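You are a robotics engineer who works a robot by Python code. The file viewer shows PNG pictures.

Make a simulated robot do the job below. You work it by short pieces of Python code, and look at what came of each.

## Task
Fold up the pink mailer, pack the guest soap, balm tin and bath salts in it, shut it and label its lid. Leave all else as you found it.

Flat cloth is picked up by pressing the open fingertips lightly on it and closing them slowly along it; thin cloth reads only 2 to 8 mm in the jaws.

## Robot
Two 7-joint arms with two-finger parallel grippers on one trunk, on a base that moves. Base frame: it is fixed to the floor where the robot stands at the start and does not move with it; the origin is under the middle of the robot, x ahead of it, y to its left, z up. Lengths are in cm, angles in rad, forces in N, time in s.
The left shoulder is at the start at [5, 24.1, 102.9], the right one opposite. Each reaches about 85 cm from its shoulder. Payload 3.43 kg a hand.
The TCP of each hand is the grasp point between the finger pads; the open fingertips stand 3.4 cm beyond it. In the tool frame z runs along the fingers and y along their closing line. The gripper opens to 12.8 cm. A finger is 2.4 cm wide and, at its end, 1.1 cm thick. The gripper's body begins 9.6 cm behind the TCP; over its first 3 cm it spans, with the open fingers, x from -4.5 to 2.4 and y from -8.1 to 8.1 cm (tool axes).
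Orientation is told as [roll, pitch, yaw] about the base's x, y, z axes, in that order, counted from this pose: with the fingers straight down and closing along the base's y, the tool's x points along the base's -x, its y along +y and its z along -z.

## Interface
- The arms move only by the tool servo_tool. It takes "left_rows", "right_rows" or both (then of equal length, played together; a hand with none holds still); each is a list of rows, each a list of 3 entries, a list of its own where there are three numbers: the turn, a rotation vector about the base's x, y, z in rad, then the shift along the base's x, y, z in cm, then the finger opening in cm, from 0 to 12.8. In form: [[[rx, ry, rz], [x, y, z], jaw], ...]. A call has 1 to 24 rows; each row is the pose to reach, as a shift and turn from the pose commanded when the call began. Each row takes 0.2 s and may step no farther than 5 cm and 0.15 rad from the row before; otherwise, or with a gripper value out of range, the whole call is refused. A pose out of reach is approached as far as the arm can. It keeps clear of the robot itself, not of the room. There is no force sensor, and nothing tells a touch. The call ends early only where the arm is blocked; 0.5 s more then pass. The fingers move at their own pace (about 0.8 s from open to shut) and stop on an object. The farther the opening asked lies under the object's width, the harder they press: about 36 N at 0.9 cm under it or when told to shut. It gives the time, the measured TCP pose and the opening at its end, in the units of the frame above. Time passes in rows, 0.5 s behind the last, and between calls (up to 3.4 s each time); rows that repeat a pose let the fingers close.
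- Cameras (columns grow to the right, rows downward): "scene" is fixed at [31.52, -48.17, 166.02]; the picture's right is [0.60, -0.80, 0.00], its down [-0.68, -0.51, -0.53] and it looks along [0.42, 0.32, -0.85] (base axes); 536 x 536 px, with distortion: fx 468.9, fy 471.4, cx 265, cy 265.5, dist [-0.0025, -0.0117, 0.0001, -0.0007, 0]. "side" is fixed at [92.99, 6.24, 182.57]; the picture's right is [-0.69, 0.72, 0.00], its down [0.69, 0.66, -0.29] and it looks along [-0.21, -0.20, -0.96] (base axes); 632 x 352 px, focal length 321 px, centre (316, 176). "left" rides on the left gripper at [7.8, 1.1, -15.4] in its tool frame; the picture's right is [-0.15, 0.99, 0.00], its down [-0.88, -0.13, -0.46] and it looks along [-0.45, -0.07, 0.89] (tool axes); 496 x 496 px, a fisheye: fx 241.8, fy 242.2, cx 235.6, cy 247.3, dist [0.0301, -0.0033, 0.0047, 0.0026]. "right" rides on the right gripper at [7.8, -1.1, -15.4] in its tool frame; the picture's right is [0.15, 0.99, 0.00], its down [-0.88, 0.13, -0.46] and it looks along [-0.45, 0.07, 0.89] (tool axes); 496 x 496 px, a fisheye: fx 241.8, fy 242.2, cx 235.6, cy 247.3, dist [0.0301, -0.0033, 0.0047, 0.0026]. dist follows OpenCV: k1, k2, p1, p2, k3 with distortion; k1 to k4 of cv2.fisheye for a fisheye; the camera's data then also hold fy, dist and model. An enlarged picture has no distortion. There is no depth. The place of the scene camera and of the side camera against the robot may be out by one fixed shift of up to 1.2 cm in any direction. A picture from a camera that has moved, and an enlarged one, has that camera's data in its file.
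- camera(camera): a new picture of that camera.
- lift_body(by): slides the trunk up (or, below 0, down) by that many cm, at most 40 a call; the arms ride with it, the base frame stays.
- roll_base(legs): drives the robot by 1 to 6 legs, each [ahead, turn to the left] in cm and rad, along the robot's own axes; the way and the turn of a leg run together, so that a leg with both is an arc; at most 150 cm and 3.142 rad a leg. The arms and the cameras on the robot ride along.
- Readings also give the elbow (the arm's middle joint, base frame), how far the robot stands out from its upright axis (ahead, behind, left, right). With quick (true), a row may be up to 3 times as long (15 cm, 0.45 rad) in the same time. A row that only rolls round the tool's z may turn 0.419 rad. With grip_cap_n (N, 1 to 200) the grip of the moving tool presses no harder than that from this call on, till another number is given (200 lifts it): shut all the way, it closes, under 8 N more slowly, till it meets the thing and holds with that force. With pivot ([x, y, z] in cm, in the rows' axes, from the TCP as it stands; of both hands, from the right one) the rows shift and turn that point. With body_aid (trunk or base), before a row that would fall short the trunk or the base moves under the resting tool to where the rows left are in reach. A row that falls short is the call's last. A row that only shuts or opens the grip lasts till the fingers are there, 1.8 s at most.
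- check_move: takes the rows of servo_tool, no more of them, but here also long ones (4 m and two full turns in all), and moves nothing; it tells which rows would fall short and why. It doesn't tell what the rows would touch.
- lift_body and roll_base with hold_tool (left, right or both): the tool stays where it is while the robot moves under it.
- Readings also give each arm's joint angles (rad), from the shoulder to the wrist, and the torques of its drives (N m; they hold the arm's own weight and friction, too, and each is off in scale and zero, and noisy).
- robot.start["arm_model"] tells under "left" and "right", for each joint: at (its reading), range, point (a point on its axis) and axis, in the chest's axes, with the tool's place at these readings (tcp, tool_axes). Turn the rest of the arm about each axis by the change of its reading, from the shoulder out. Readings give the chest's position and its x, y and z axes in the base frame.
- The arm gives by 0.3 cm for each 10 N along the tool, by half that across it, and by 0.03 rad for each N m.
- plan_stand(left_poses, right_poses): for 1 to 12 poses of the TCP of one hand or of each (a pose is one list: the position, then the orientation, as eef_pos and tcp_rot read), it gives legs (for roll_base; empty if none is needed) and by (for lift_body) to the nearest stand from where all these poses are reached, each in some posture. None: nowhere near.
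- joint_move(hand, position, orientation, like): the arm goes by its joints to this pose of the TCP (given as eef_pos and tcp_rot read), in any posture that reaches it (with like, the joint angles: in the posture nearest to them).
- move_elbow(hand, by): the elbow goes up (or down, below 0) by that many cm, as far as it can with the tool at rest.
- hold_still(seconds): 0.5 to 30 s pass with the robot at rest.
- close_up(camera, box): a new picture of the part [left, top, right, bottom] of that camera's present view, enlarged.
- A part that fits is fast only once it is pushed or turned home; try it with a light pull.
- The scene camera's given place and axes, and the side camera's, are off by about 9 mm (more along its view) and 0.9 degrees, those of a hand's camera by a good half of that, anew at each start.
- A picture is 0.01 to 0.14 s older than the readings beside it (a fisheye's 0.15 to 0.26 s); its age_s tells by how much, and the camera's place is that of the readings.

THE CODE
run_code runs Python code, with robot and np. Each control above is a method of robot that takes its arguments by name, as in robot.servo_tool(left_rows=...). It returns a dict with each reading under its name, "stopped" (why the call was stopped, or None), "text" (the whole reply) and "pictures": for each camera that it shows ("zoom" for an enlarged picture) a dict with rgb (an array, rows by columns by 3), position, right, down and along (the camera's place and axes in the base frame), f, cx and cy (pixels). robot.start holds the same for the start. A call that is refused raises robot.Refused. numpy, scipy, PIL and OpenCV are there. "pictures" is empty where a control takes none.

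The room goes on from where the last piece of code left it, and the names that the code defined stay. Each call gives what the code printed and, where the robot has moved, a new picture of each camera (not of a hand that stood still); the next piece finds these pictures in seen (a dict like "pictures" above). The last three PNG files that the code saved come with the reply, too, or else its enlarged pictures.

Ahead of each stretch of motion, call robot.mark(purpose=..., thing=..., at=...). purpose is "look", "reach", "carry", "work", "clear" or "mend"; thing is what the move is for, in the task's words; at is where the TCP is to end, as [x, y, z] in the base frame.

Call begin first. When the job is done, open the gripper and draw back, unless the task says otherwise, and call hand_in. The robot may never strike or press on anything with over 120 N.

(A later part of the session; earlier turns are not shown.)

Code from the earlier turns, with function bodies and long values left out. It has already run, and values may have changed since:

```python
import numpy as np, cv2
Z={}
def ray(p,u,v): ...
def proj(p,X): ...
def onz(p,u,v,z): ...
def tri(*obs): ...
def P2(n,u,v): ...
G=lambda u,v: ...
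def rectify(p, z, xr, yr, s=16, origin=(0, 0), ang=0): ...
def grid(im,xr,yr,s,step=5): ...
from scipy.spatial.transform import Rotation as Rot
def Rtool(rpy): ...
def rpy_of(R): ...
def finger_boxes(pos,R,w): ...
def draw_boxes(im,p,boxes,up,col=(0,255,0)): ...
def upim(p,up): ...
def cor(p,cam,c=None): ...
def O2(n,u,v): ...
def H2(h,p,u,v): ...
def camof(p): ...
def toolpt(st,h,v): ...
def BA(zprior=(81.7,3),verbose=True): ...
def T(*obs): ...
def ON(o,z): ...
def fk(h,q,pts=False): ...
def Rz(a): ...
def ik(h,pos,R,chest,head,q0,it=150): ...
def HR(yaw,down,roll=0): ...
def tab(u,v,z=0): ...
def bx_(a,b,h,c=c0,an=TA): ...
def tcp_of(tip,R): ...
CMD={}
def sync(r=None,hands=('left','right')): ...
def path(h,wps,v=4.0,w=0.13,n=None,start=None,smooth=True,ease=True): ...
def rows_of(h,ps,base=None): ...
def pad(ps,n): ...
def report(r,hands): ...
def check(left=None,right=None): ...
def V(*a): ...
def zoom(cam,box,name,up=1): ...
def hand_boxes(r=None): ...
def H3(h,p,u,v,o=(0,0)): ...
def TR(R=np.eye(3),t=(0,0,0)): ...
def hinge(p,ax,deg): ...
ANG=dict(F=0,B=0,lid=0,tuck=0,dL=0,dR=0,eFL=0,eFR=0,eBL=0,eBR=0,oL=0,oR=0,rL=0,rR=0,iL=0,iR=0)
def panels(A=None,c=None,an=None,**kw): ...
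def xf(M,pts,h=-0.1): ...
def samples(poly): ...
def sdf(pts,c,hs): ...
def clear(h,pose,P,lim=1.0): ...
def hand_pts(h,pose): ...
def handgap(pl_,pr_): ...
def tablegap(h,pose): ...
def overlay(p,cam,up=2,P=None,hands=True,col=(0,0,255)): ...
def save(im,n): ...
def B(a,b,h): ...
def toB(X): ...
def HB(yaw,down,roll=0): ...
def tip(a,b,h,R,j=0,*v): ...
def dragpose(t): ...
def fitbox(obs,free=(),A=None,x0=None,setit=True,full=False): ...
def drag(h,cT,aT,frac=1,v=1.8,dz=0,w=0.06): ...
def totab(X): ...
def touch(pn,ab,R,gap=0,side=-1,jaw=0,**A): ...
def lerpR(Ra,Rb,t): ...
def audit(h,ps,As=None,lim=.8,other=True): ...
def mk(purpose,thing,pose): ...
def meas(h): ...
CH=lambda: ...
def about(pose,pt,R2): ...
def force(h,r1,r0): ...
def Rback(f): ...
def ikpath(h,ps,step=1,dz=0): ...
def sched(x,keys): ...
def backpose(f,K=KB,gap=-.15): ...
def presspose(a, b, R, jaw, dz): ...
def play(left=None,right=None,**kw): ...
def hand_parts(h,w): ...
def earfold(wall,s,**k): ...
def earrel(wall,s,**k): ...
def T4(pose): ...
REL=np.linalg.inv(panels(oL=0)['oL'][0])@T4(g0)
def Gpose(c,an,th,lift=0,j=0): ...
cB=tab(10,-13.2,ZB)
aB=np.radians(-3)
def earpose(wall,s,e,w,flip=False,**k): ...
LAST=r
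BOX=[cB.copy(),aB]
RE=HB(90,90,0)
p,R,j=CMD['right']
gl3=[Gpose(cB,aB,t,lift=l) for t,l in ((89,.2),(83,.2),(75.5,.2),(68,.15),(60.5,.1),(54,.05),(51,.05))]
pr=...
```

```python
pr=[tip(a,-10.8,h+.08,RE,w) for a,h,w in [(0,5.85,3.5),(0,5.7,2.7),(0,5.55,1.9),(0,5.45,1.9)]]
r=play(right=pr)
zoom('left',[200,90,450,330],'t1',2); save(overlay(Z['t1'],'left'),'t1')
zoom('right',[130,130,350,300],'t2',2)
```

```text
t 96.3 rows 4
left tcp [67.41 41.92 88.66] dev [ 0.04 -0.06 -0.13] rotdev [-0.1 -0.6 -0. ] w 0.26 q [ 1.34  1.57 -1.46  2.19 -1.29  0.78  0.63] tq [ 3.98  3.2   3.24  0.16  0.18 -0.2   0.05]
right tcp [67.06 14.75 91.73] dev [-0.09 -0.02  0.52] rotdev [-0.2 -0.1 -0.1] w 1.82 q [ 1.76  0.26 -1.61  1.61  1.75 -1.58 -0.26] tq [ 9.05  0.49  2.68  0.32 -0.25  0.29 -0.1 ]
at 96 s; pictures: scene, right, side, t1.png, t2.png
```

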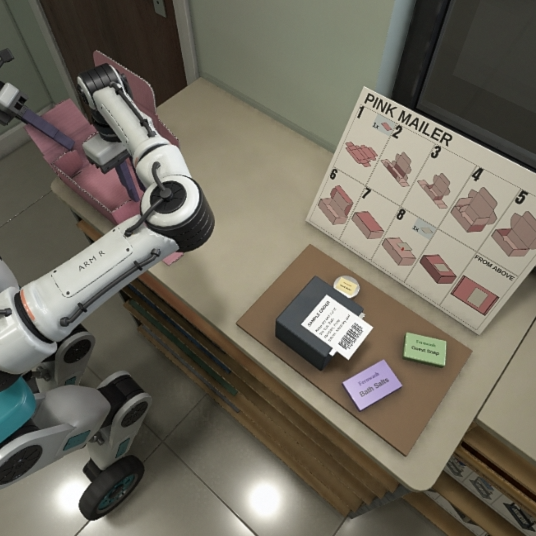

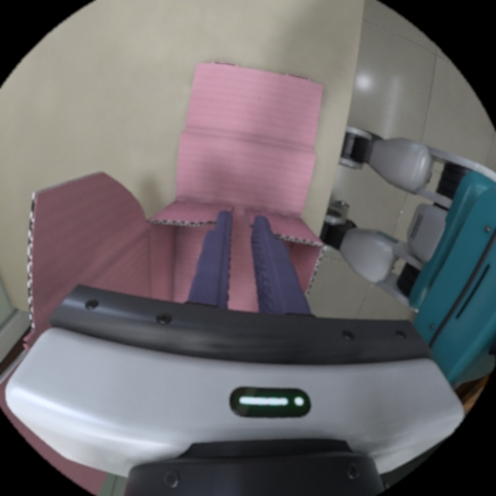

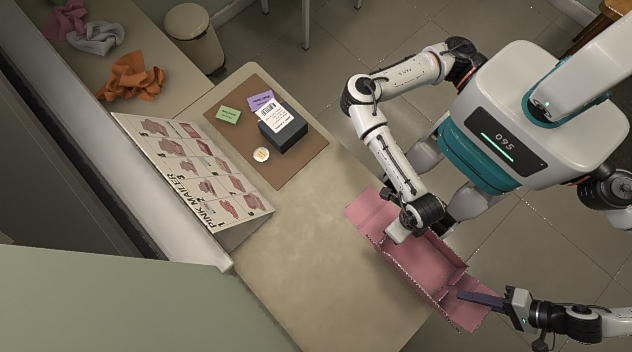

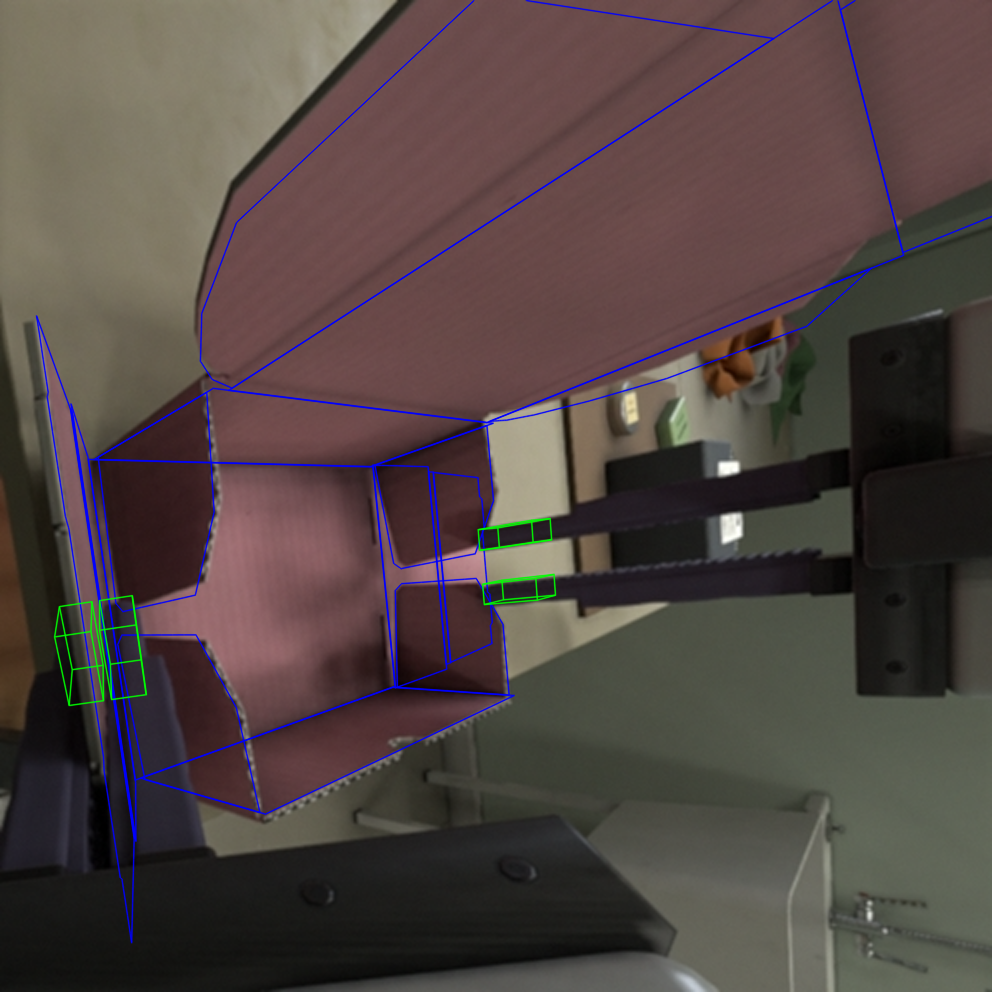

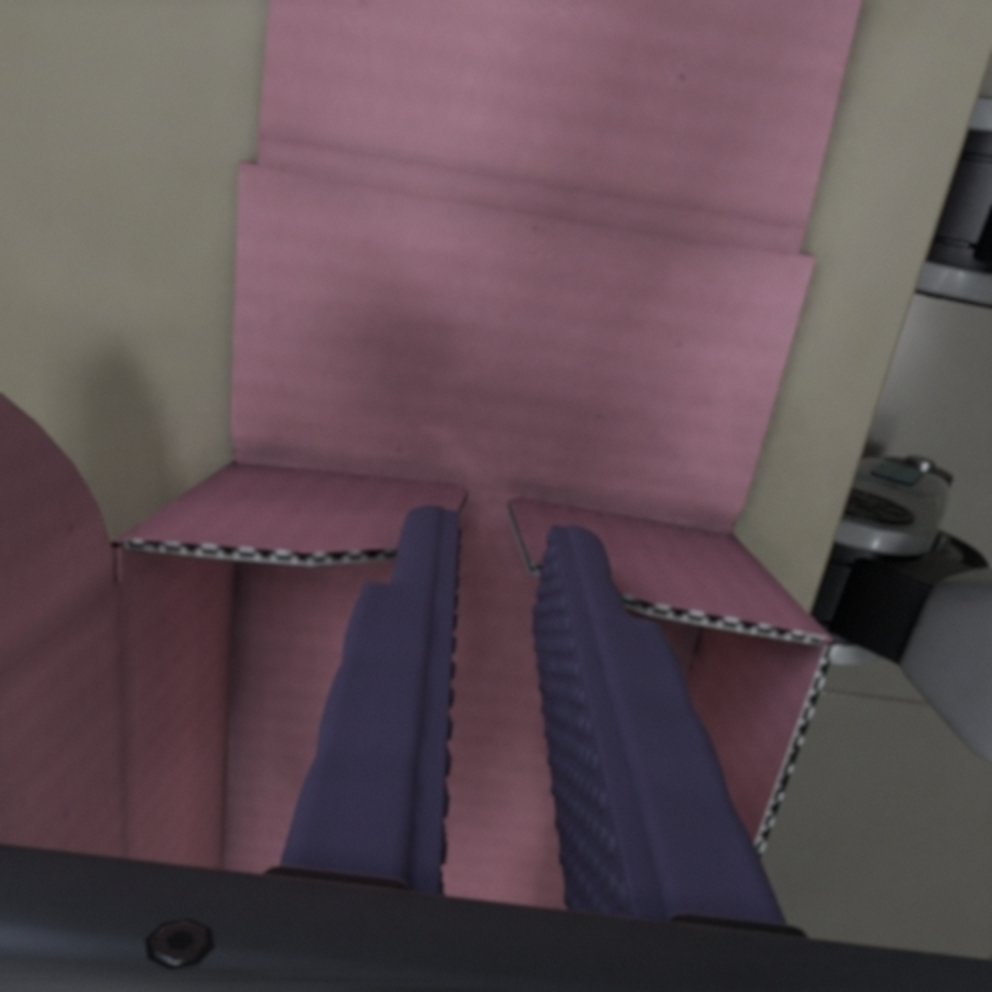

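```python
import inspect
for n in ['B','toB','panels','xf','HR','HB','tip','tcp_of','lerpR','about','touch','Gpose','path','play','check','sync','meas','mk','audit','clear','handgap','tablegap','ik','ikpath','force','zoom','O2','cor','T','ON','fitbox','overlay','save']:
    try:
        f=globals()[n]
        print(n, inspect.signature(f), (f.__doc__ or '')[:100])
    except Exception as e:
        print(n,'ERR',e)
print(BOX,ANG)
print(CMD)
print(LAST.keys() if isinstance(LAST,dict) else type(LAST))
r=robot.camera(camera='scene'); r2=robot.camera(camera='side')
print(r['text'][:1500])
```

```text
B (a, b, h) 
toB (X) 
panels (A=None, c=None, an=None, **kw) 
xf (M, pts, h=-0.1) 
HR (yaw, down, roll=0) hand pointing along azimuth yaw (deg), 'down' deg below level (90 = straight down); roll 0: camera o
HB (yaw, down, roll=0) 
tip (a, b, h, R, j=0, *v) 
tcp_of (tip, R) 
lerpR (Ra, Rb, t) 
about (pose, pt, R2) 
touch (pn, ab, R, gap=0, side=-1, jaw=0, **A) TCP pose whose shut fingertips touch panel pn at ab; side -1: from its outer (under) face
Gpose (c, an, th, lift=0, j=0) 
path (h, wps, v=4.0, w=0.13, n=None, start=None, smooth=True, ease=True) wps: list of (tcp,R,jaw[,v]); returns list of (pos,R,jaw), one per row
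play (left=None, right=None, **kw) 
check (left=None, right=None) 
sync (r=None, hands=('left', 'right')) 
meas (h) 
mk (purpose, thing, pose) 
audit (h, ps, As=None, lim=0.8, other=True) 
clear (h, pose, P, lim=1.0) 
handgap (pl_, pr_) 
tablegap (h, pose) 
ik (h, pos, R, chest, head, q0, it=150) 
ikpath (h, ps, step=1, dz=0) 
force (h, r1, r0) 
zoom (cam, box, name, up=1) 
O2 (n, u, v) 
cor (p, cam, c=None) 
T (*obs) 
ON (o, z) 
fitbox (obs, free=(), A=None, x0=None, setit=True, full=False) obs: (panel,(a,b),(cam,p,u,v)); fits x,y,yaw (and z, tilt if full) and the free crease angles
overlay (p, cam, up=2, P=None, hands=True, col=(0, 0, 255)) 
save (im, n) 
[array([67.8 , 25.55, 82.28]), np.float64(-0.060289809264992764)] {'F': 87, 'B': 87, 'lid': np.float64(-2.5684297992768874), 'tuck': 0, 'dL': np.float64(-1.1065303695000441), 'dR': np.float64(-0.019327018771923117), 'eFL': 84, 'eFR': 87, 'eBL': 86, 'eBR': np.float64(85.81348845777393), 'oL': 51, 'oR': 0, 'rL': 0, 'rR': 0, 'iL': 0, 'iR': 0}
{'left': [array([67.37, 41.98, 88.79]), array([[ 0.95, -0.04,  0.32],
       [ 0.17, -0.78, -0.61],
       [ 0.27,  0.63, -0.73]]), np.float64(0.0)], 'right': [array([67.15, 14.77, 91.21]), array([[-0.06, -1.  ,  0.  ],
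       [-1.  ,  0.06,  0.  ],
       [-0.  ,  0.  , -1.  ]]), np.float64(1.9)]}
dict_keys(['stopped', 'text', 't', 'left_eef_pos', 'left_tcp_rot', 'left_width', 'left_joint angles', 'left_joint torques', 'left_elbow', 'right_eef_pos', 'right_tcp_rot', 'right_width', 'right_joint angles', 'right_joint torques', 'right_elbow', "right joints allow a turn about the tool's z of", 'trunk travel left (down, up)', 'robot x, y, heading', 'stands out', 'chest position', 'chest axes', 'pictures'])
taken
at 96 s; pictures: none, as the robot has not moved
```

```python
ps=robot.camera(camera='scene')['pictures']['scene']; pd=robot.camera(camera='side')['pictures']['side']
pl=robot.camera(camera='left')['pictures']['left']; pr=robot.camera(camera='right')['pictures']['right']
save(upim(ps,2),'a'); save(upim(pd,2),'b'); save(np.hstack([pl['rgb'],pr['rgb']]),'c')
```

```text
at 96 s; pictures: a.png, b.png, c.png
```

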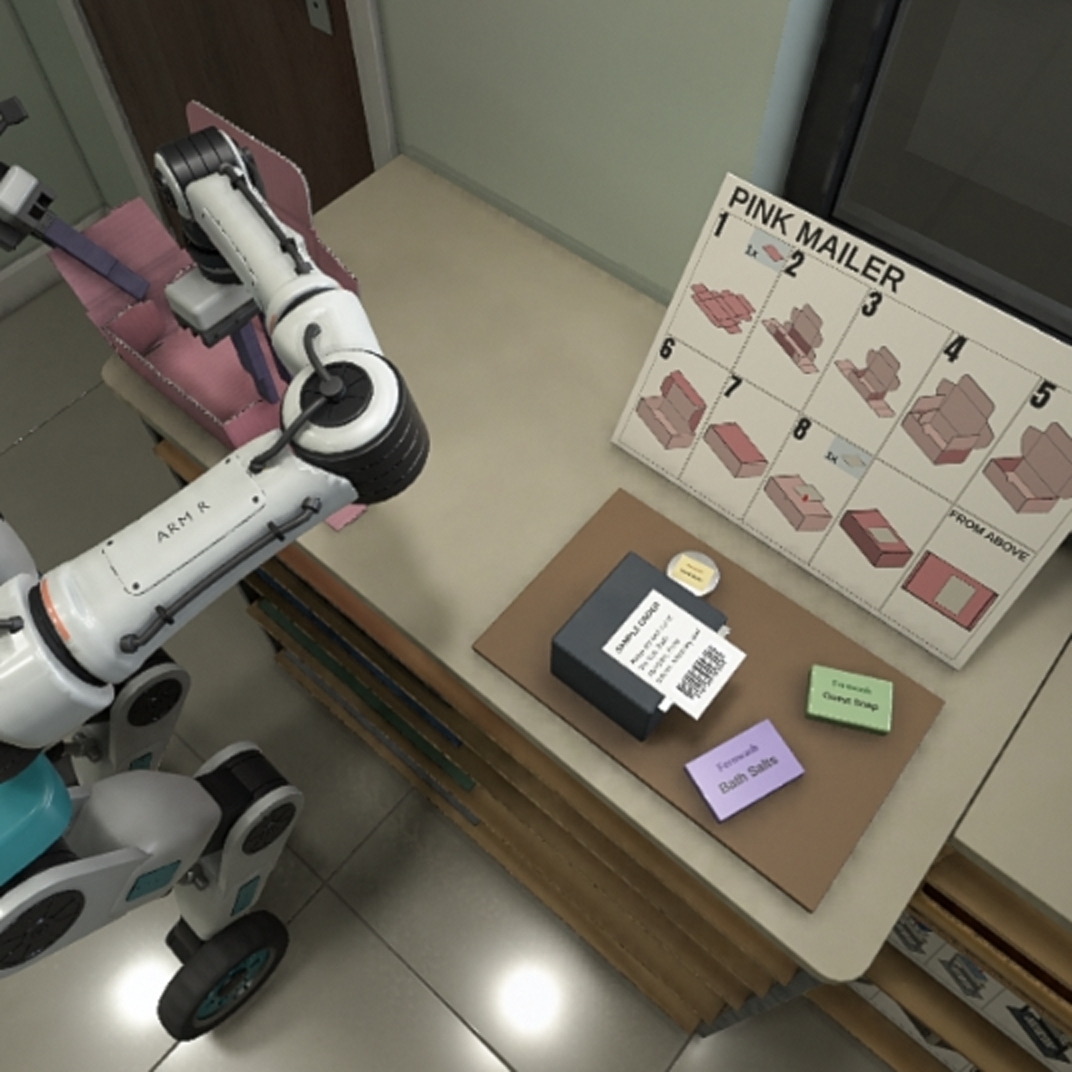

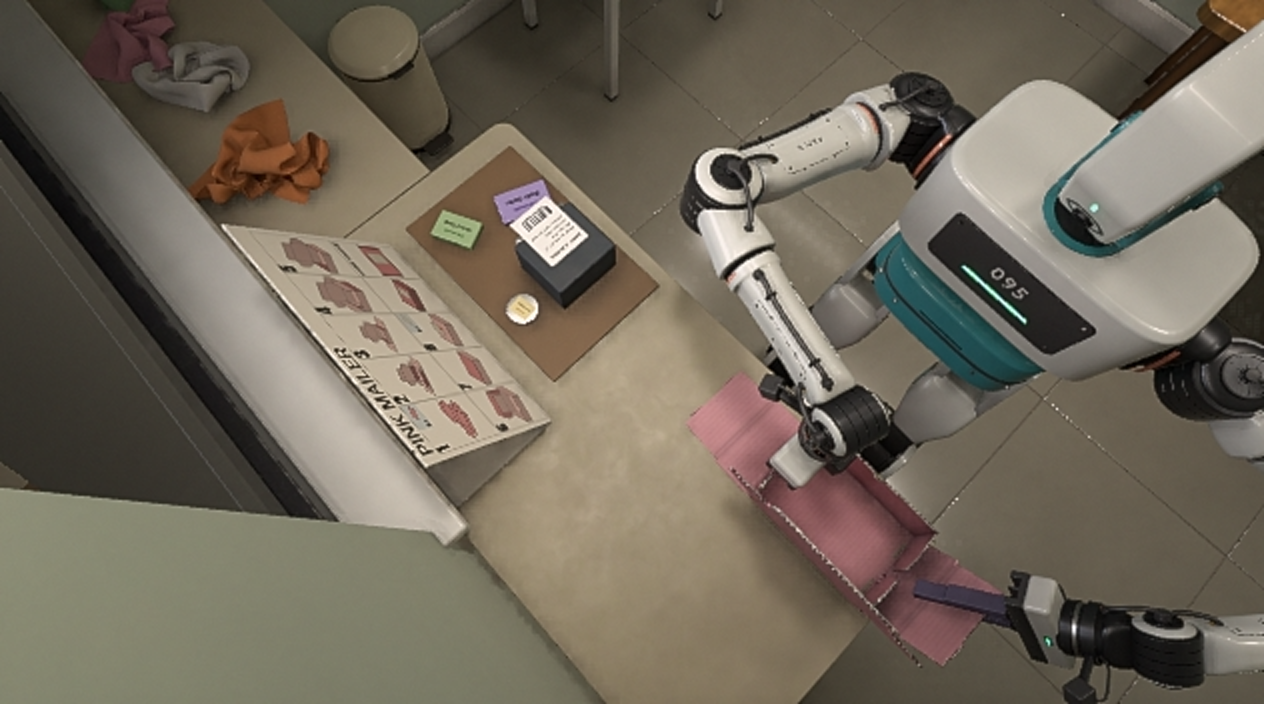

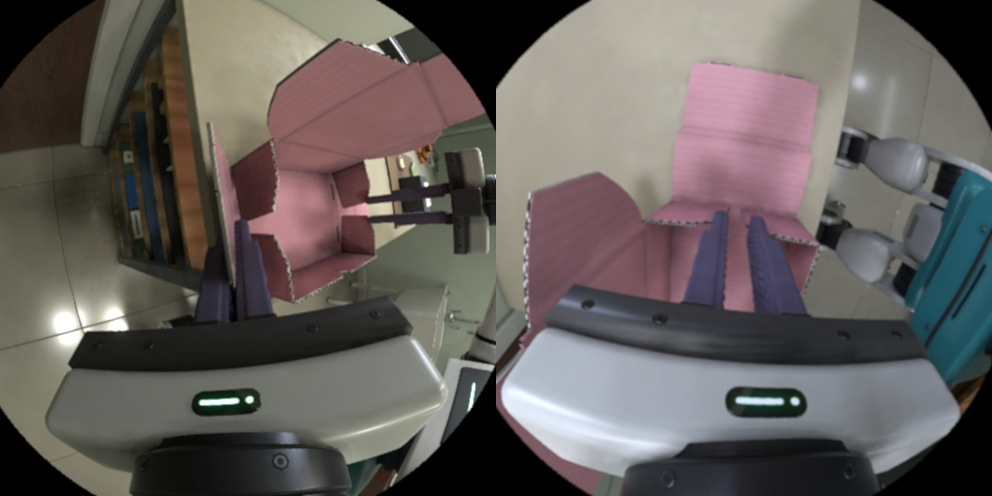

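```python
zoom('left',[190,110,400,320],'zl'); zoom('right',[130,150,340,360],'zr'); zoom('side',[350,190,520,345],'zs')
save(overlay(Z['zl'],'left',2),'a'); save(upim(Z['zr'],2),'b'); save(overlay(Z['zs'],'side',2),'c')
print(Z['zl']['rgb'].shape,Z['zs']['rgb'].shape)
print(REL,cB,aB)
```

```text
(496, 496, 3) (352, 632, 3)
[[ 0.94  0.    0.35 -1.4 ]
 [ 0.35 -0.   -0.94 19.24]
 [-0.    1.   -0.   -0.1 ]
 [ 0.    0.    0.    1.  ]] [67.92 25.81 82.28] -0.05235987755982989
at 96 s; pictures: a.png, b.png, c.png
```

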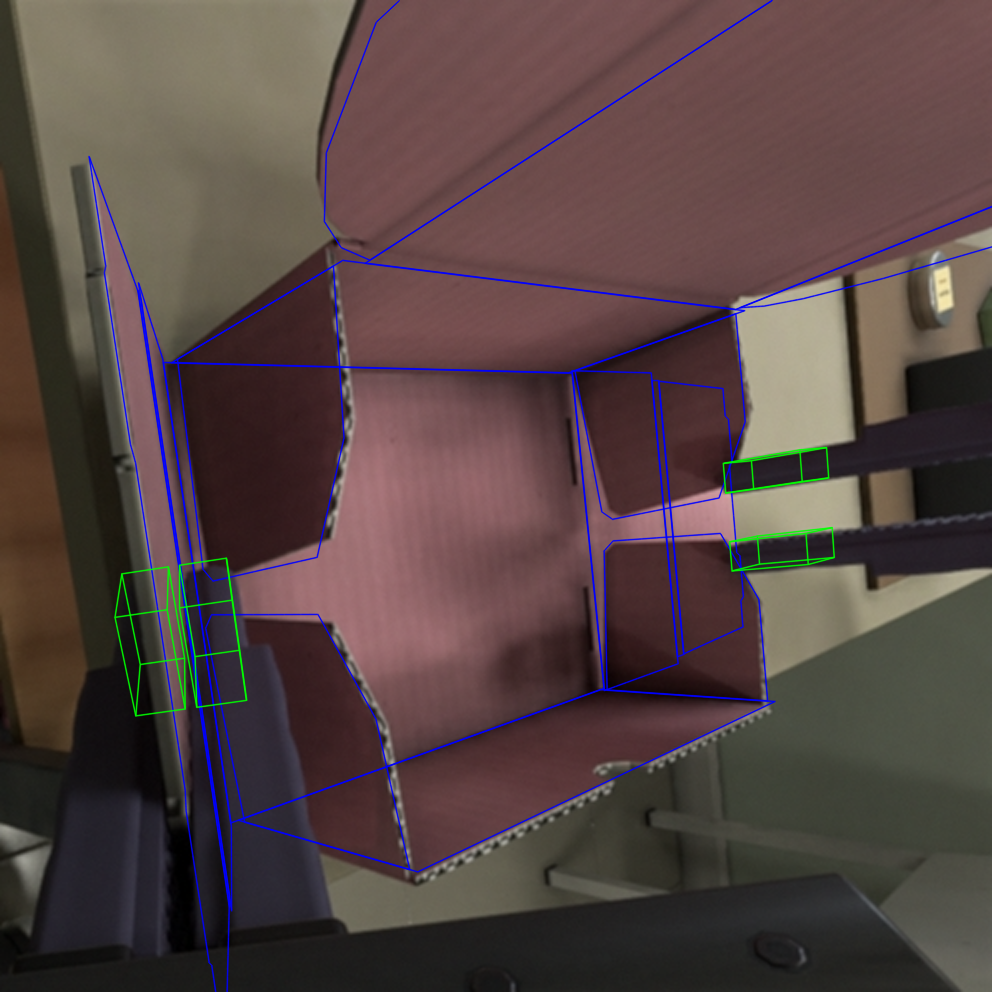

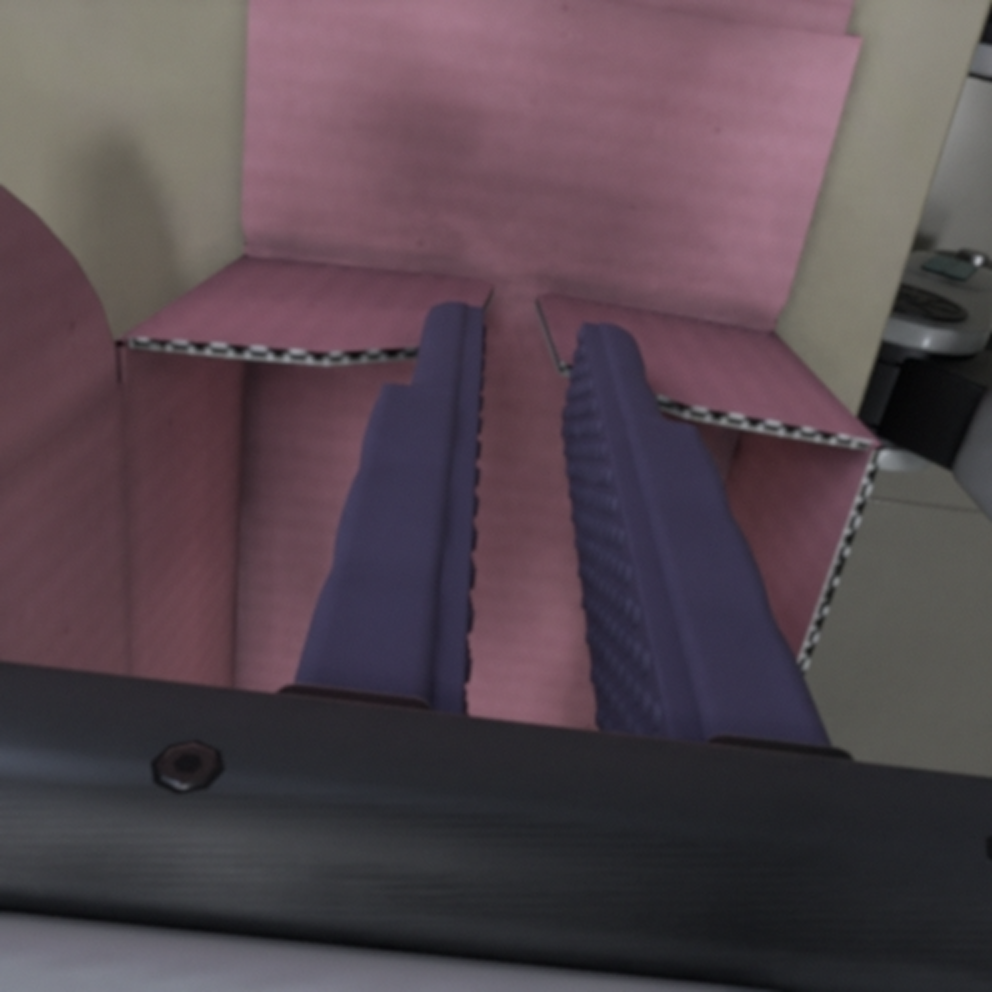

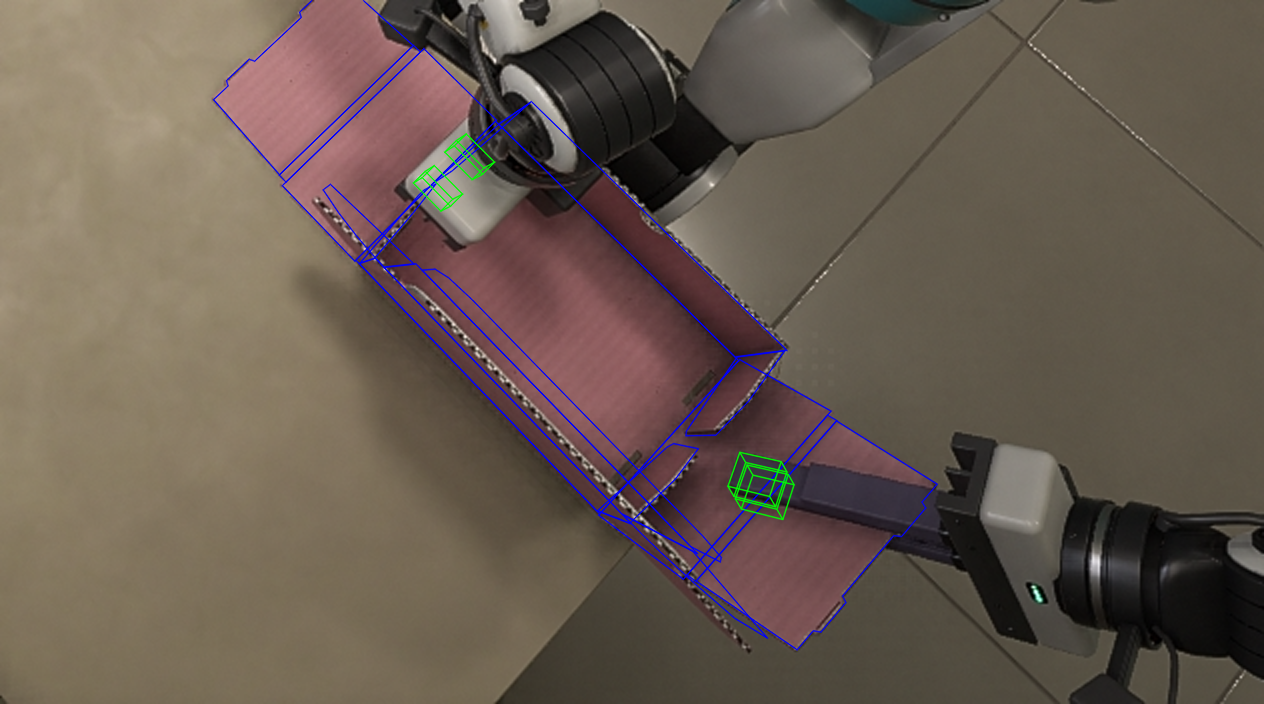

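```python
def Ra(deg): return Rot.from_rotvec(Rz(BOX[1])[:,0]*np.radians(deg)).as_matrix()
def RL(phi): return Ra(phi)@HB(-70,0,90)
def KL(b,h,phi,w,ref='c',a=0,*v):
    """left hand over the left wall; (b,h) is the leading corner of: c centre, lo lower finger's pad, top upper finger's back"""
    f=np.radians(phi); z2=np.array([-np.cos(f),-np.sin(f)]); u=np.array([-np.sin(f),np.cos(f)])
    C=np.array([b,h])+{'c':0,'lo':w/2,'up':-w/2,'top':-w/2-1.1}[ref]*u-0.34*z2
    return tip(a,C[0],C[1],RL(phi),w,*v)
print(np.degrees(Rot.from_matrix(RL(51)@CMD['left'][1].T).magnitude()), toB(CMD['left'][0]+3.4*CMD['left'][1][:,2]))
K1=KL(21.2,11.6,45,1.6); K2=KL(22.1,10.0,36,3.5,'top'); K3=KL(19.2,8.9,30,5.2,'top'); K4=KL(14.0,11.2,30,6,'top'); K5=KL(10.9,4.6,32,6,'lo')
K6=KL(10.9,4.6,60,4.9,'lo'); K7=KL(10.95,4.2,84,3.3,'lo'); K8=KL(11.05,2.6,90,2.0,'lo'); K9=KL(11.05,2.0,90,1.0,'lo')
c0=CMD['left']
p0=[(c0[0],c0[1],1.6)]
pA=path('left',[K1,K2+(2.5,),K3+(2.5,),K4+(2.2,),K5+(1.8,)],v=3.0,start=p0[-1])
pB=path('left',[K6,K7,K8+(1.0,),K9+(0.5,)],start=pA[-1],w=.11)
print(len(pA),len(pB))
ikpath('left',pA+pB,2)
for p in (pA+pB)[::2]:
    print(toB(p[0]+3.4*p[1][:,2]).round(1),round(p[2],1),[c for c in clear('left',p,panels(oL=46),2.0) if c[2] not in('oL','rL','iL')][:3],handgap(p,CMD['right']),tablegap('left',p))
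```

```text
0.8702618800000447 [-0.21 14.38  4.04]
15 13
left ik err,margin [(0.0, 0.35), (0.0, 0.47), (0.0, 0.6), (0.0, 0.7), (0.0, 0.61), (0.0, 0.5), (0.0, 0.42), (0.0, 0.37), (0.0, 0.31), (0.0, 0.25), (0.0, 0.22), (0.0, 0.22), (0.0, 0.23), (0.0, 0.23)] last q [ 1.65  0.95 -1.61  2.28 -1.86  1.49  1.38] elbow [ 53.  66. 110.]
[-0.2 15.6  6.3] 1.6 [] (23.6, 'tip+', 'tip+') (6.02, 'tip-')
[-0.  19.5 11.1] 1.6 [] (25.2, 'tip+', 'plug') (12.12, 'tip-')
[ 0.  22.7 11. ] 2.3 [] (28.1, 'tip+', 'plug') (13.97, 'tip-')
[ 0.  23.3  6.8] 4.2 [] (29.3, 'tip+', 'plug') (11.8, 'tip-')
[ 0.  19.1  6.7] 5.6 [] (25.1, 'tip+', 'plug') (7.97, 'tip-')
[ 0.  15.3  7.8] 6.0 [] (21.0, 'tip+', 'plug') (5.59, 'tip-')
[-0.  11.9  7.7] 6.0 [(1.89, 'tip-', 'eFL')] (18.0, 'tip+', 'plug') (4.16, 'tip-')
[-0.   9.6  7.3] 6.0 [(-0.2, 'tip-', 'eFL'), (0.34, 'tip-', 'eBL')] (16.3, 'tip+', 'plug') (3.84, 'tip-')
[0.  9.2 6.9] 5.6 [(-0.24, 'tip-', 'eFL'), (0.21, 'tip-', 'eBL')] (15.9, 'tip+', 'fing+') (3.9, 'tip-')
[0.  9.  6.4] 5.1 [(-0.26, 'tip-', 'eFL'), (0.13, 'tip-', 'eBL')] (15.4, 'tip+', 'fing+') (4.08, 'tip-')
[0.  9.  5.9] 4.5 [(-0.27, 'tip-', 'eFL'), (0.07, 'tip-', 'eBL')] (14.2, 'body', 'plug') (4.35, 'tip-')
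[0.  9.1 5.1] 3.7 [(-0.37, 'tip-', 'eFL'), (-0.09, 'tip-', 'eBL'), (1.97, 'fing-', 'eFL')] (11.4, 'body', 'plug') (4.36, 'tip-')
[0.  9.7 3.7] 2.6 [(-0.3, 'tip-', 'eFL'), (-0.07, 'tip-', 'eBL'), (0.93, 'fing-', 'eFL')] (9.9, 'body', 'plug') (3.44, 'tip-')
[-0.  10.4  2.4] 1.3 [(-0.25, 'tip-', 'eFL'), (-0.07, 'fing-', 'eFL'), (-0.02, 'tip-', 'eBL')] (10.0, 'body', 'plug') (2.25, 'tip-')
at 96 s; pictures: none, as the robot has not moved
```

```python
rR=CMD['right']; r_before=LAST
mk('work','left side wall of the mailer',K5)
r=play(left=p0+pA, right=[(rR[0],rR[1],1.4),(rR[0]-V(0,0,.08),rR[1],1.4),(rR[0]-V(0,0,.15),rR[1],1.4)])
print(r['text'][:300])
zoom('left',[130,90,380,340],'zl'); zoom('side',[380,220,500,330],'zs'); zoom('scene',[0,60,180,240],'zc')
save(upim(Z['zl'],2),'a'); save(upim(Z['zs'],2),'b'); save(upim(Z['zc'],2),'c')
```

```text
t 101.3 rows 16
left tcp [67.42 37.9  91.21] dev [ 0.04 -0.01 -0.09] rotdev [-0.1  0.   0.2] w 6.04 q [ 1.27  1.55 -1.48  2.14 -0.81  0.61  0.29] tq [ 4.42  2.81  3.78  0.87  0.6  -0.47 -0.08]
right tcp [67.26 14.8  91.49] dev [0.11 0.03 0.43] rotdev [ 0.2 -0.1 -0.1] w 1.3 q [ 1.76  0.27 -1.6   1.61  1.75 -1.58 -0.26] tq [ 9.17  0.77  2.48  0.04 -0.11 -0.1  -0.1 ]
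t: 101.3
left_eef_pos: [67.42, 37.9, 91.21]
left_tcp_rot: [1.042, 0.181, -2.898]
left_width: 6.04
left_joint angles: [1.267, 1.553, -1.477, 2.142, -0.806, 0.606, 0.291]
left_joint torques: [4.42, 2.81, 3.78, 0.87, 0.6, -0.47, -0.08]
left_elbow: [36.8, 74.42, 108.36]
right_eef_pos: [67.26, 14.8, 91.4
at 101 s; pictures: scene, right, left, side, a.png, b.png, c.png
```

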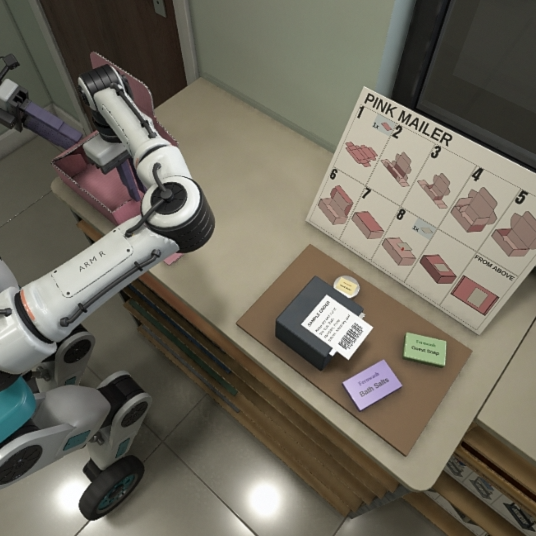

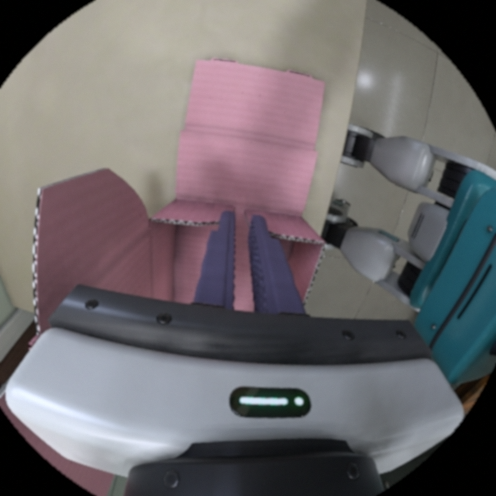

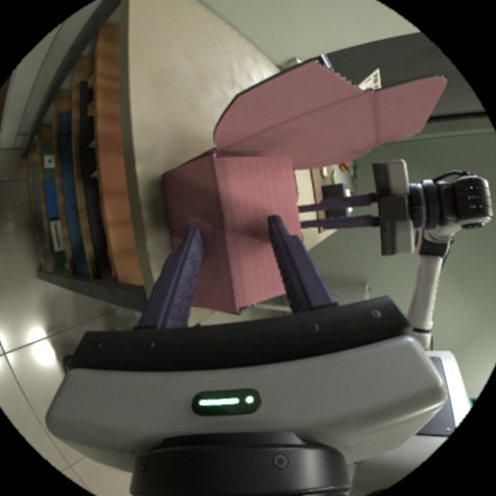

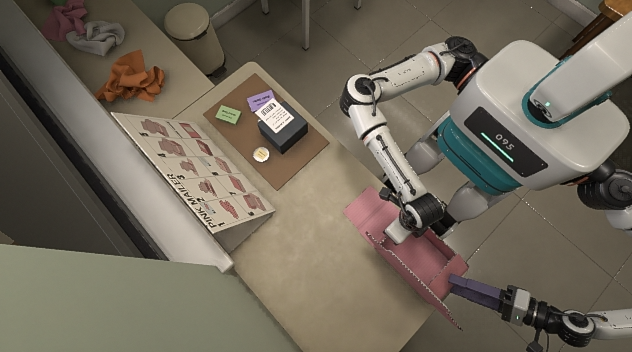

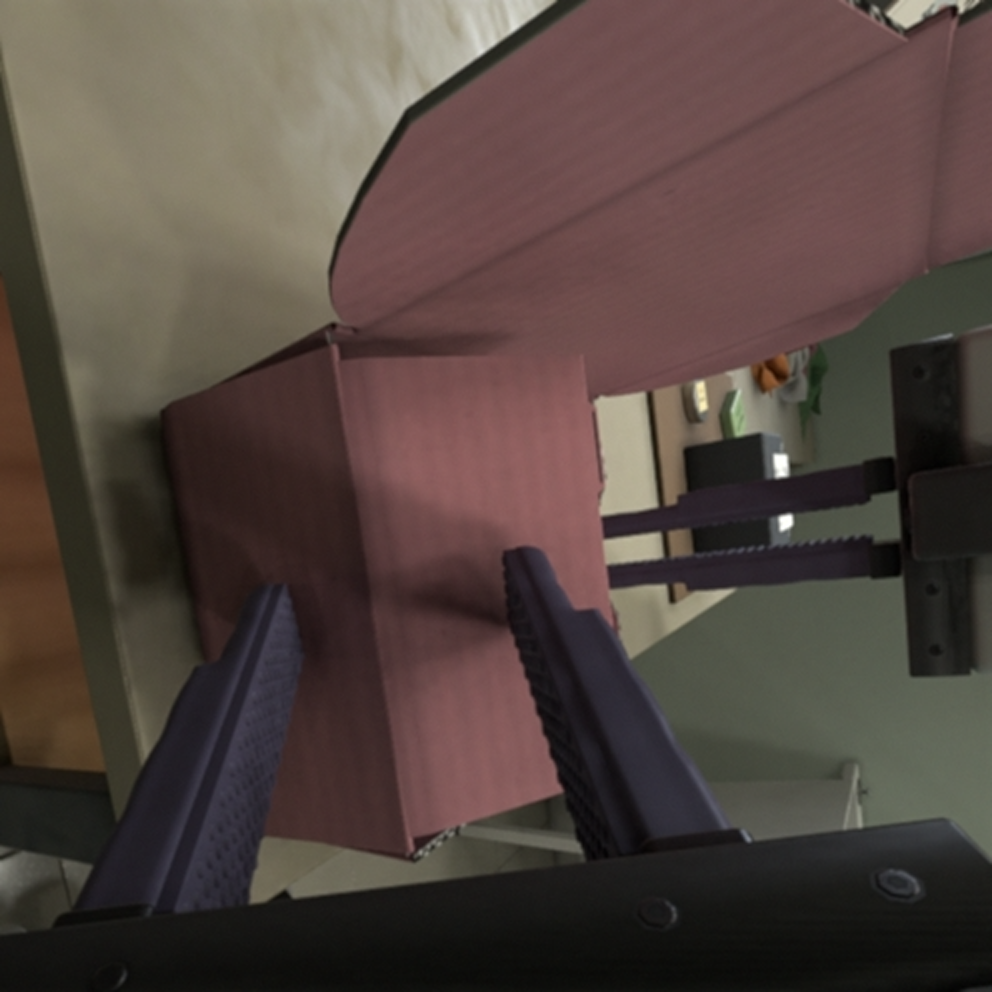

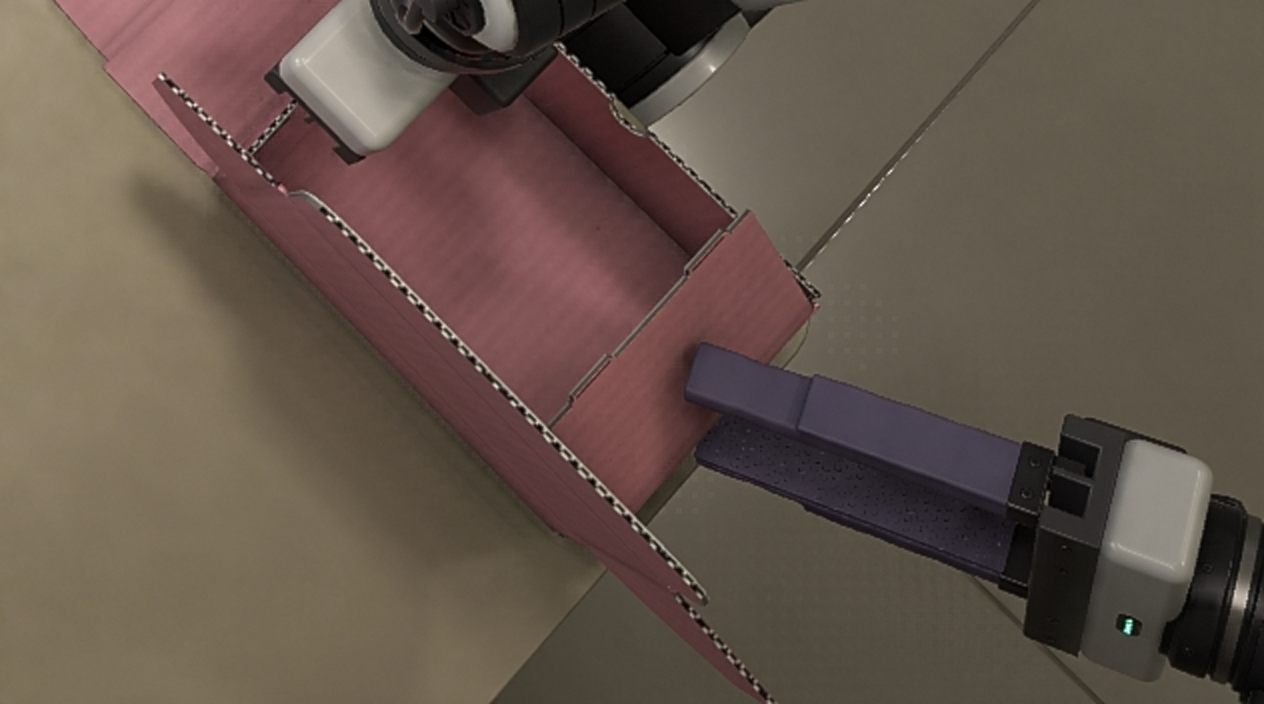

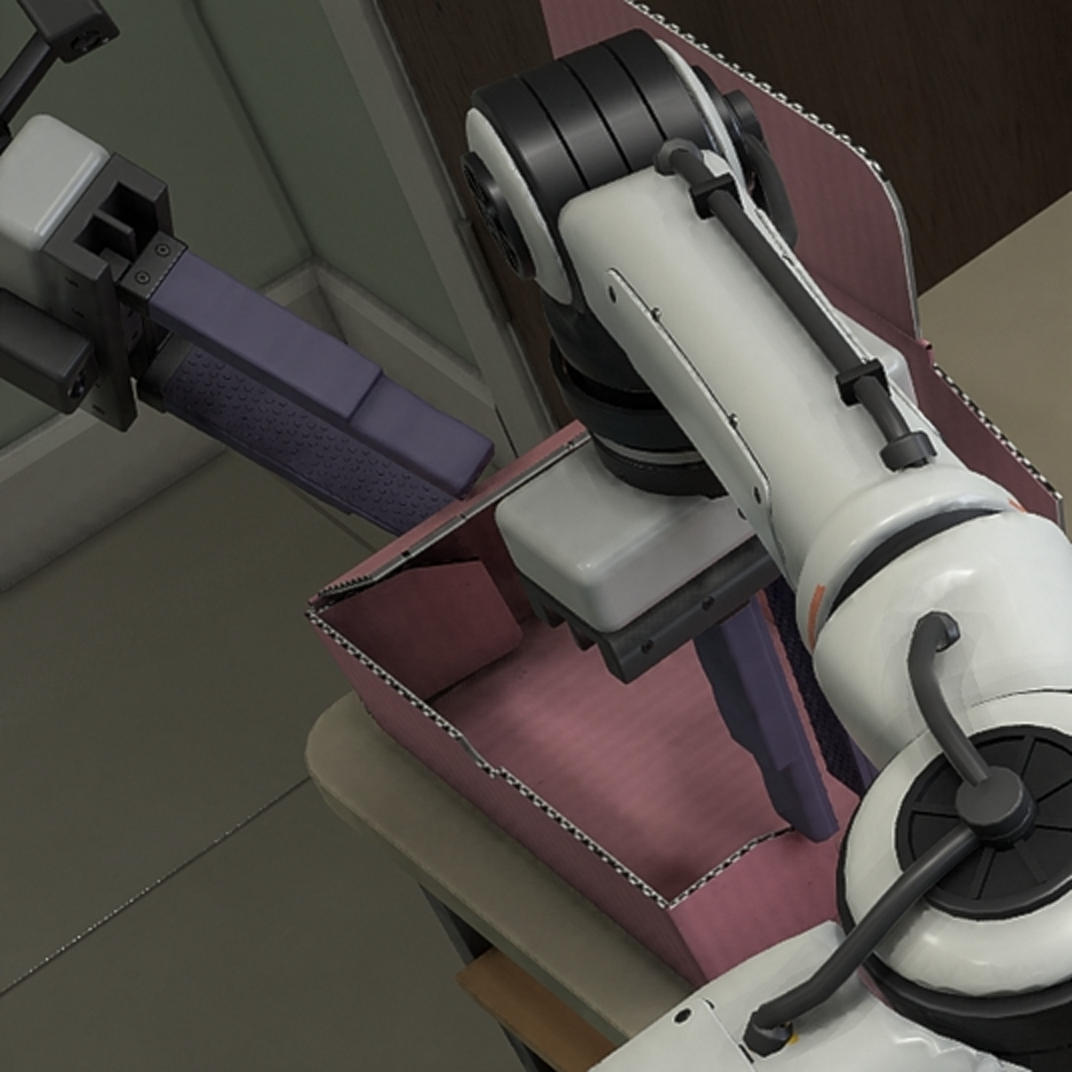

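```python
obs=[('oL',(7,17.65,-.1),O2('zl',333,343)),('oL',(7,10.8,-.2),O2('zl',162,412)),('oL',(-7,17.65,-.1),O2('zl',408,857)),('iL',(6.3,25.05,-.2),O2('zl',583,355)),('iL',(6.62,18.3,-.2),O2('zl',354,358)),
('iL',(-6.3,25.05,-.2),O2('zs',750,211)),('oL',(-7,17.65,-.1),O2('zs',818,305)),('oL',(-7,17.65,-.1),O2('zc',308,602)),('F',(-13.8,10.5,-.1),O2('zc',309,613)),('F',(-13.8,-10.5,-.1),O2('zc',670,907)),('B',(13.85,10.5,-.1),O2('zl',334,324))]
ANG.update(oL=90,rL=25,iL=25)
fitbox(obs,('oL','rL','iL','F','B'),setit=False)
cc,an,AA=fitbox(obs,('oL','rL','F','B'),A=dict(ANG,iL=0),setit=False)
save(overlay(Z['zl'],'left',2,P=panels(AA,cc,an)),'a')
zoom('left',[195,155,255,215],'zl2'); save(upim(Z['zl2'],2),'b'); zoom('scene',[40,145,100,185],'zc2'); save(upim(Z['zc2'],2),'c')
```

```text
box [67.59 25.32 82.28] yaw -3.85  {'oL': np.float64(90.0), 'rL': np.float64(43.9), 'iL': np.float64(7.3), 'F': np.float64(88.3), 'B': np.float64(83.7)} res [0.23 0.11 0.33 0.15 0.05 0.14 0.05 0.31 0.15 0.1  0.06]
box [67.59 25.32 82.28] yaw -3.86  {'oL': np.float64(90.0), 'rL': np.float64(50.6), 'F': np.float64(88.3), 'B': np.float64(83.7)} res [0.22 0.11 0.33 0.14 0.07 0.13 0.06 0.31 0.15 0.1  0.06]
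at 101 s; pictures: b.png, zc2.png, c.png
```

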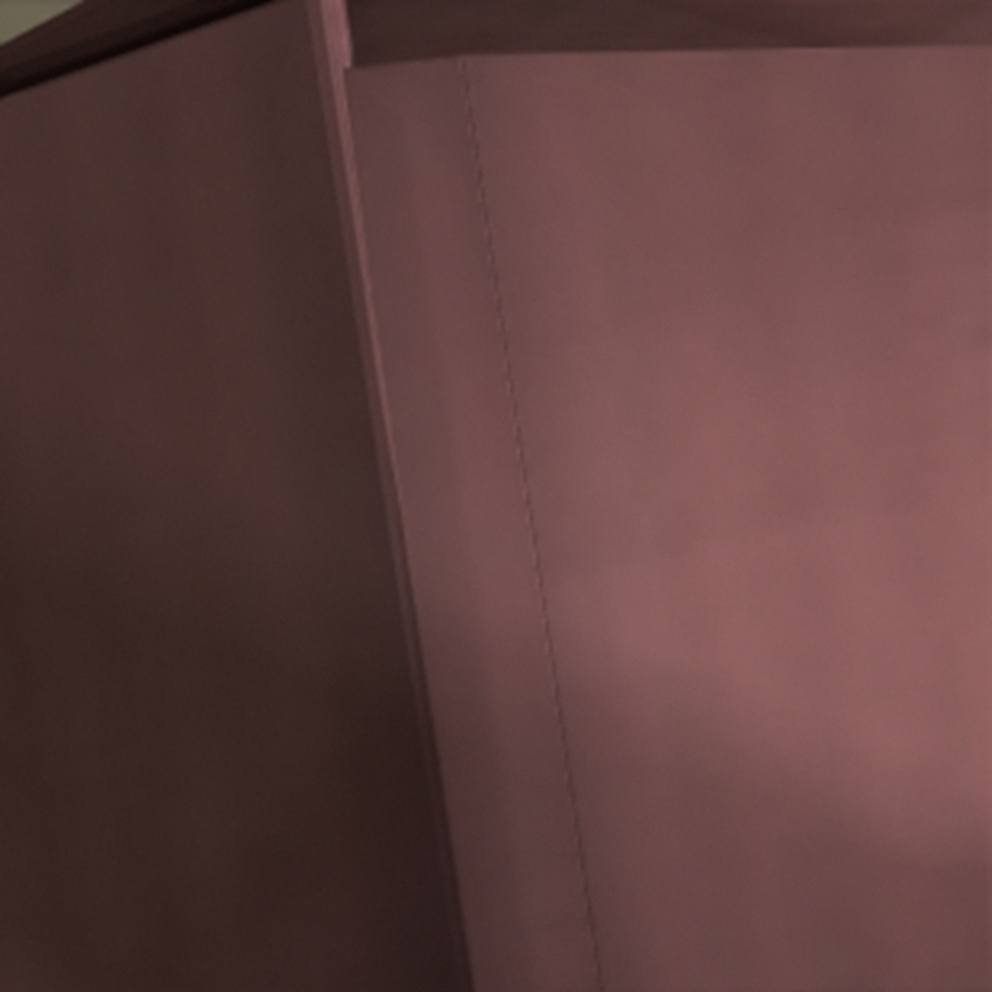

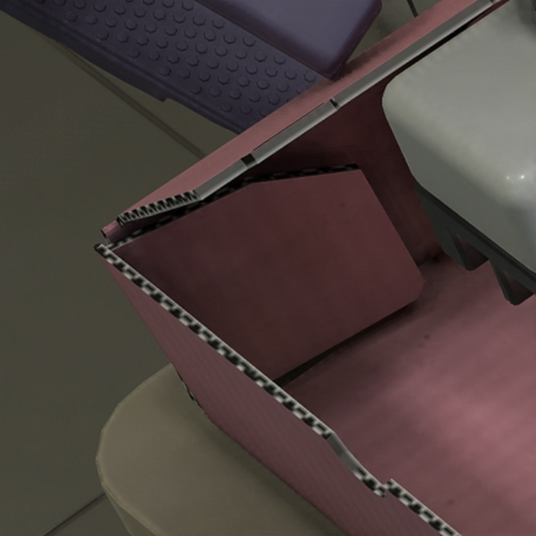

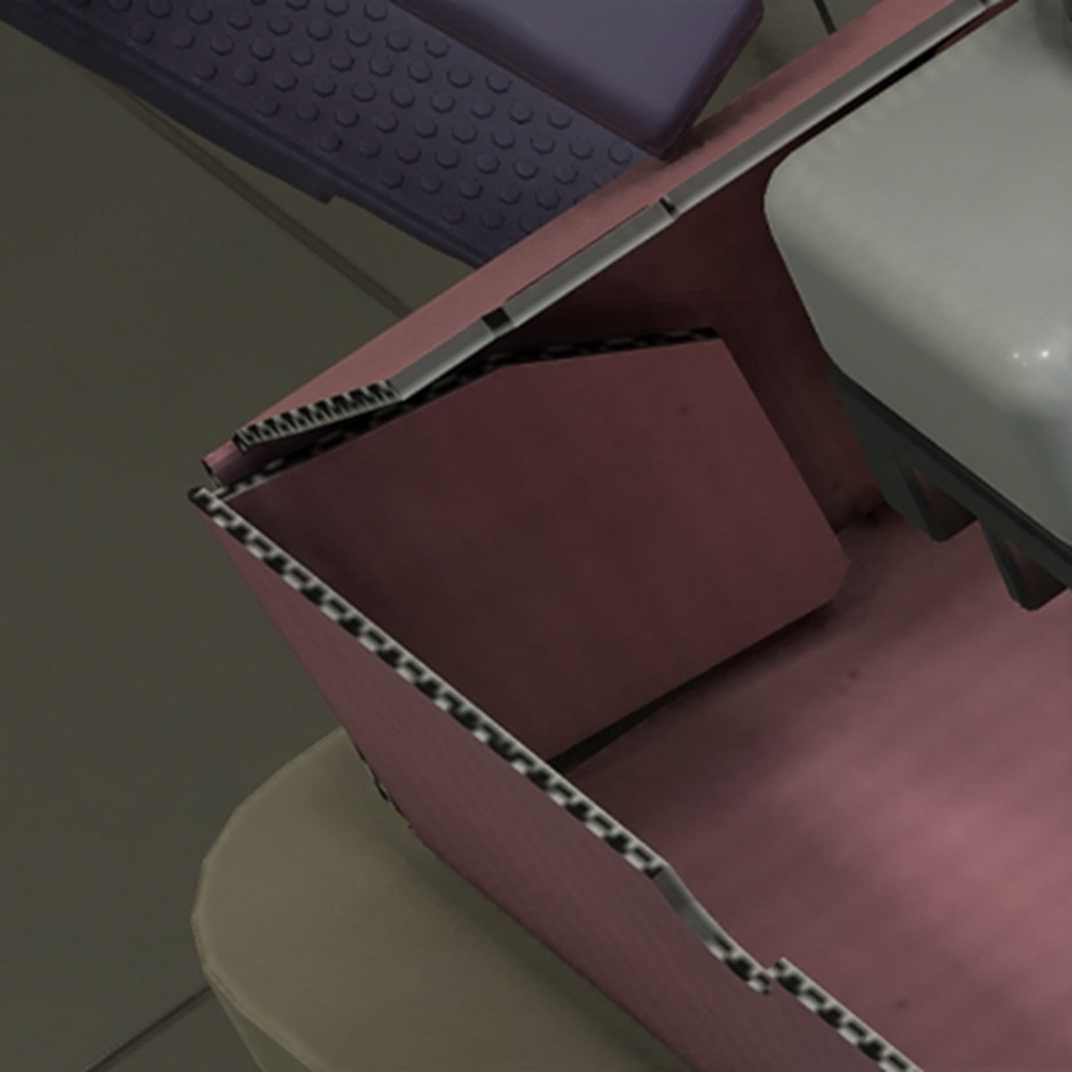

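```python
K6=KL(10.9,4.6,60,5.0,'lo',-.1); K7=KL(10.9,4.2,84,3.4,'lo',-.1); K8=KL(10.9,2.7,90,2.1,'lo',-.1); K9=KL(10.92,2.0,90,1.0,'lo',-.1)
pB=path('left',[K6,K7,K8+(.8,),K9+(0.35,)],w=.11)
mk('work','left inner wall of the mailer',K9); rb=LAST
r=play(left=pB)
print(r['text'])
print('F',force('left',r,rb))
zoom('left',[160,130,340,310],'zl'); zoom('side',[410,240,490,310],'zs'); zoom('scene',[30,120,130,220],'zc')
save(upim(Z['zl'],2),'a'); save(upim(Z['zs'],2),'b'); save(upim(Z['zc'],2),'c')
```

```text
t 104.2 rows 14
left tcp [67.23 35.57 88.92] dev [ 0.06 -0.46  1.1 ] rotdev [-1.8 -0.9  0.1] w 1.67 q [ 1.56  0.96 -1.49  2.29 -1.88  1.53  1.37] tq [-0.73  1.69 -4.84 -2.13  0.48  1.52 -0.38]
right tcp [67.13 14.72 91.5 ] dev [-0.02 -0.05  0.44] rotdev [ 0.3 -0.3 -0.2] w 1.29 q [ 1.75  0.27 -1.61  1.61  1.75 -1.57 -0.26] tq [ 9.29 -0.11  2.82  1.47  0.56 -0.31 -0.11]
t: 104.2
left_eef_pos: [67.23, 35.57, 88.92]
left_tcp_rot: [0.033, 0.367, 3.094]
left_width: 1.67
left_joint angles: [1.564, 0.958, -1.492, 2.293, -1.876, 1.527, 1.374]
left_joint torques: [-0.73, 1.69, -4.84, -2.13, 0.48, 1.52, -0.38]
left_elbow: [52.92, 66.13, 108.91]
right_eef_pos: [67.13, 14.72, 91.5]
right_tcp_rot: [-0.005, -0.006, 1.507]
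right_width: 1.29
right_joint angles: [1.751, 0.267, -1.607, 1.611, 1.745, -1.569, -0.257]
right_joint torques: [9.29, -0.11, 2.82, 1.47, 0.56, -0.31, -0.11]
right_elbow: [55.92, -13.09, 114.64]
left joints allow a turn about the tool's z of: [4.363, -1.745]
trunk travel left (down, up): [-26.0, 14.1]
robot x, y, heading: [23.95, 20.45, -0.096]
stands out: [50.1, 28.0, 54.3, 35.9]
chest position: [23.73, 20.2, 109.09]
chest axes: [[0.9957, -0.0923, 0.0027], [0.0923, 0.9957, 0.001], [-0.0027, -0.0007, 1.0]]
F [  8.16   5.22 -24.05]
at 104 s; pictures: scene, left, side, a.png, b.png, c.png
```

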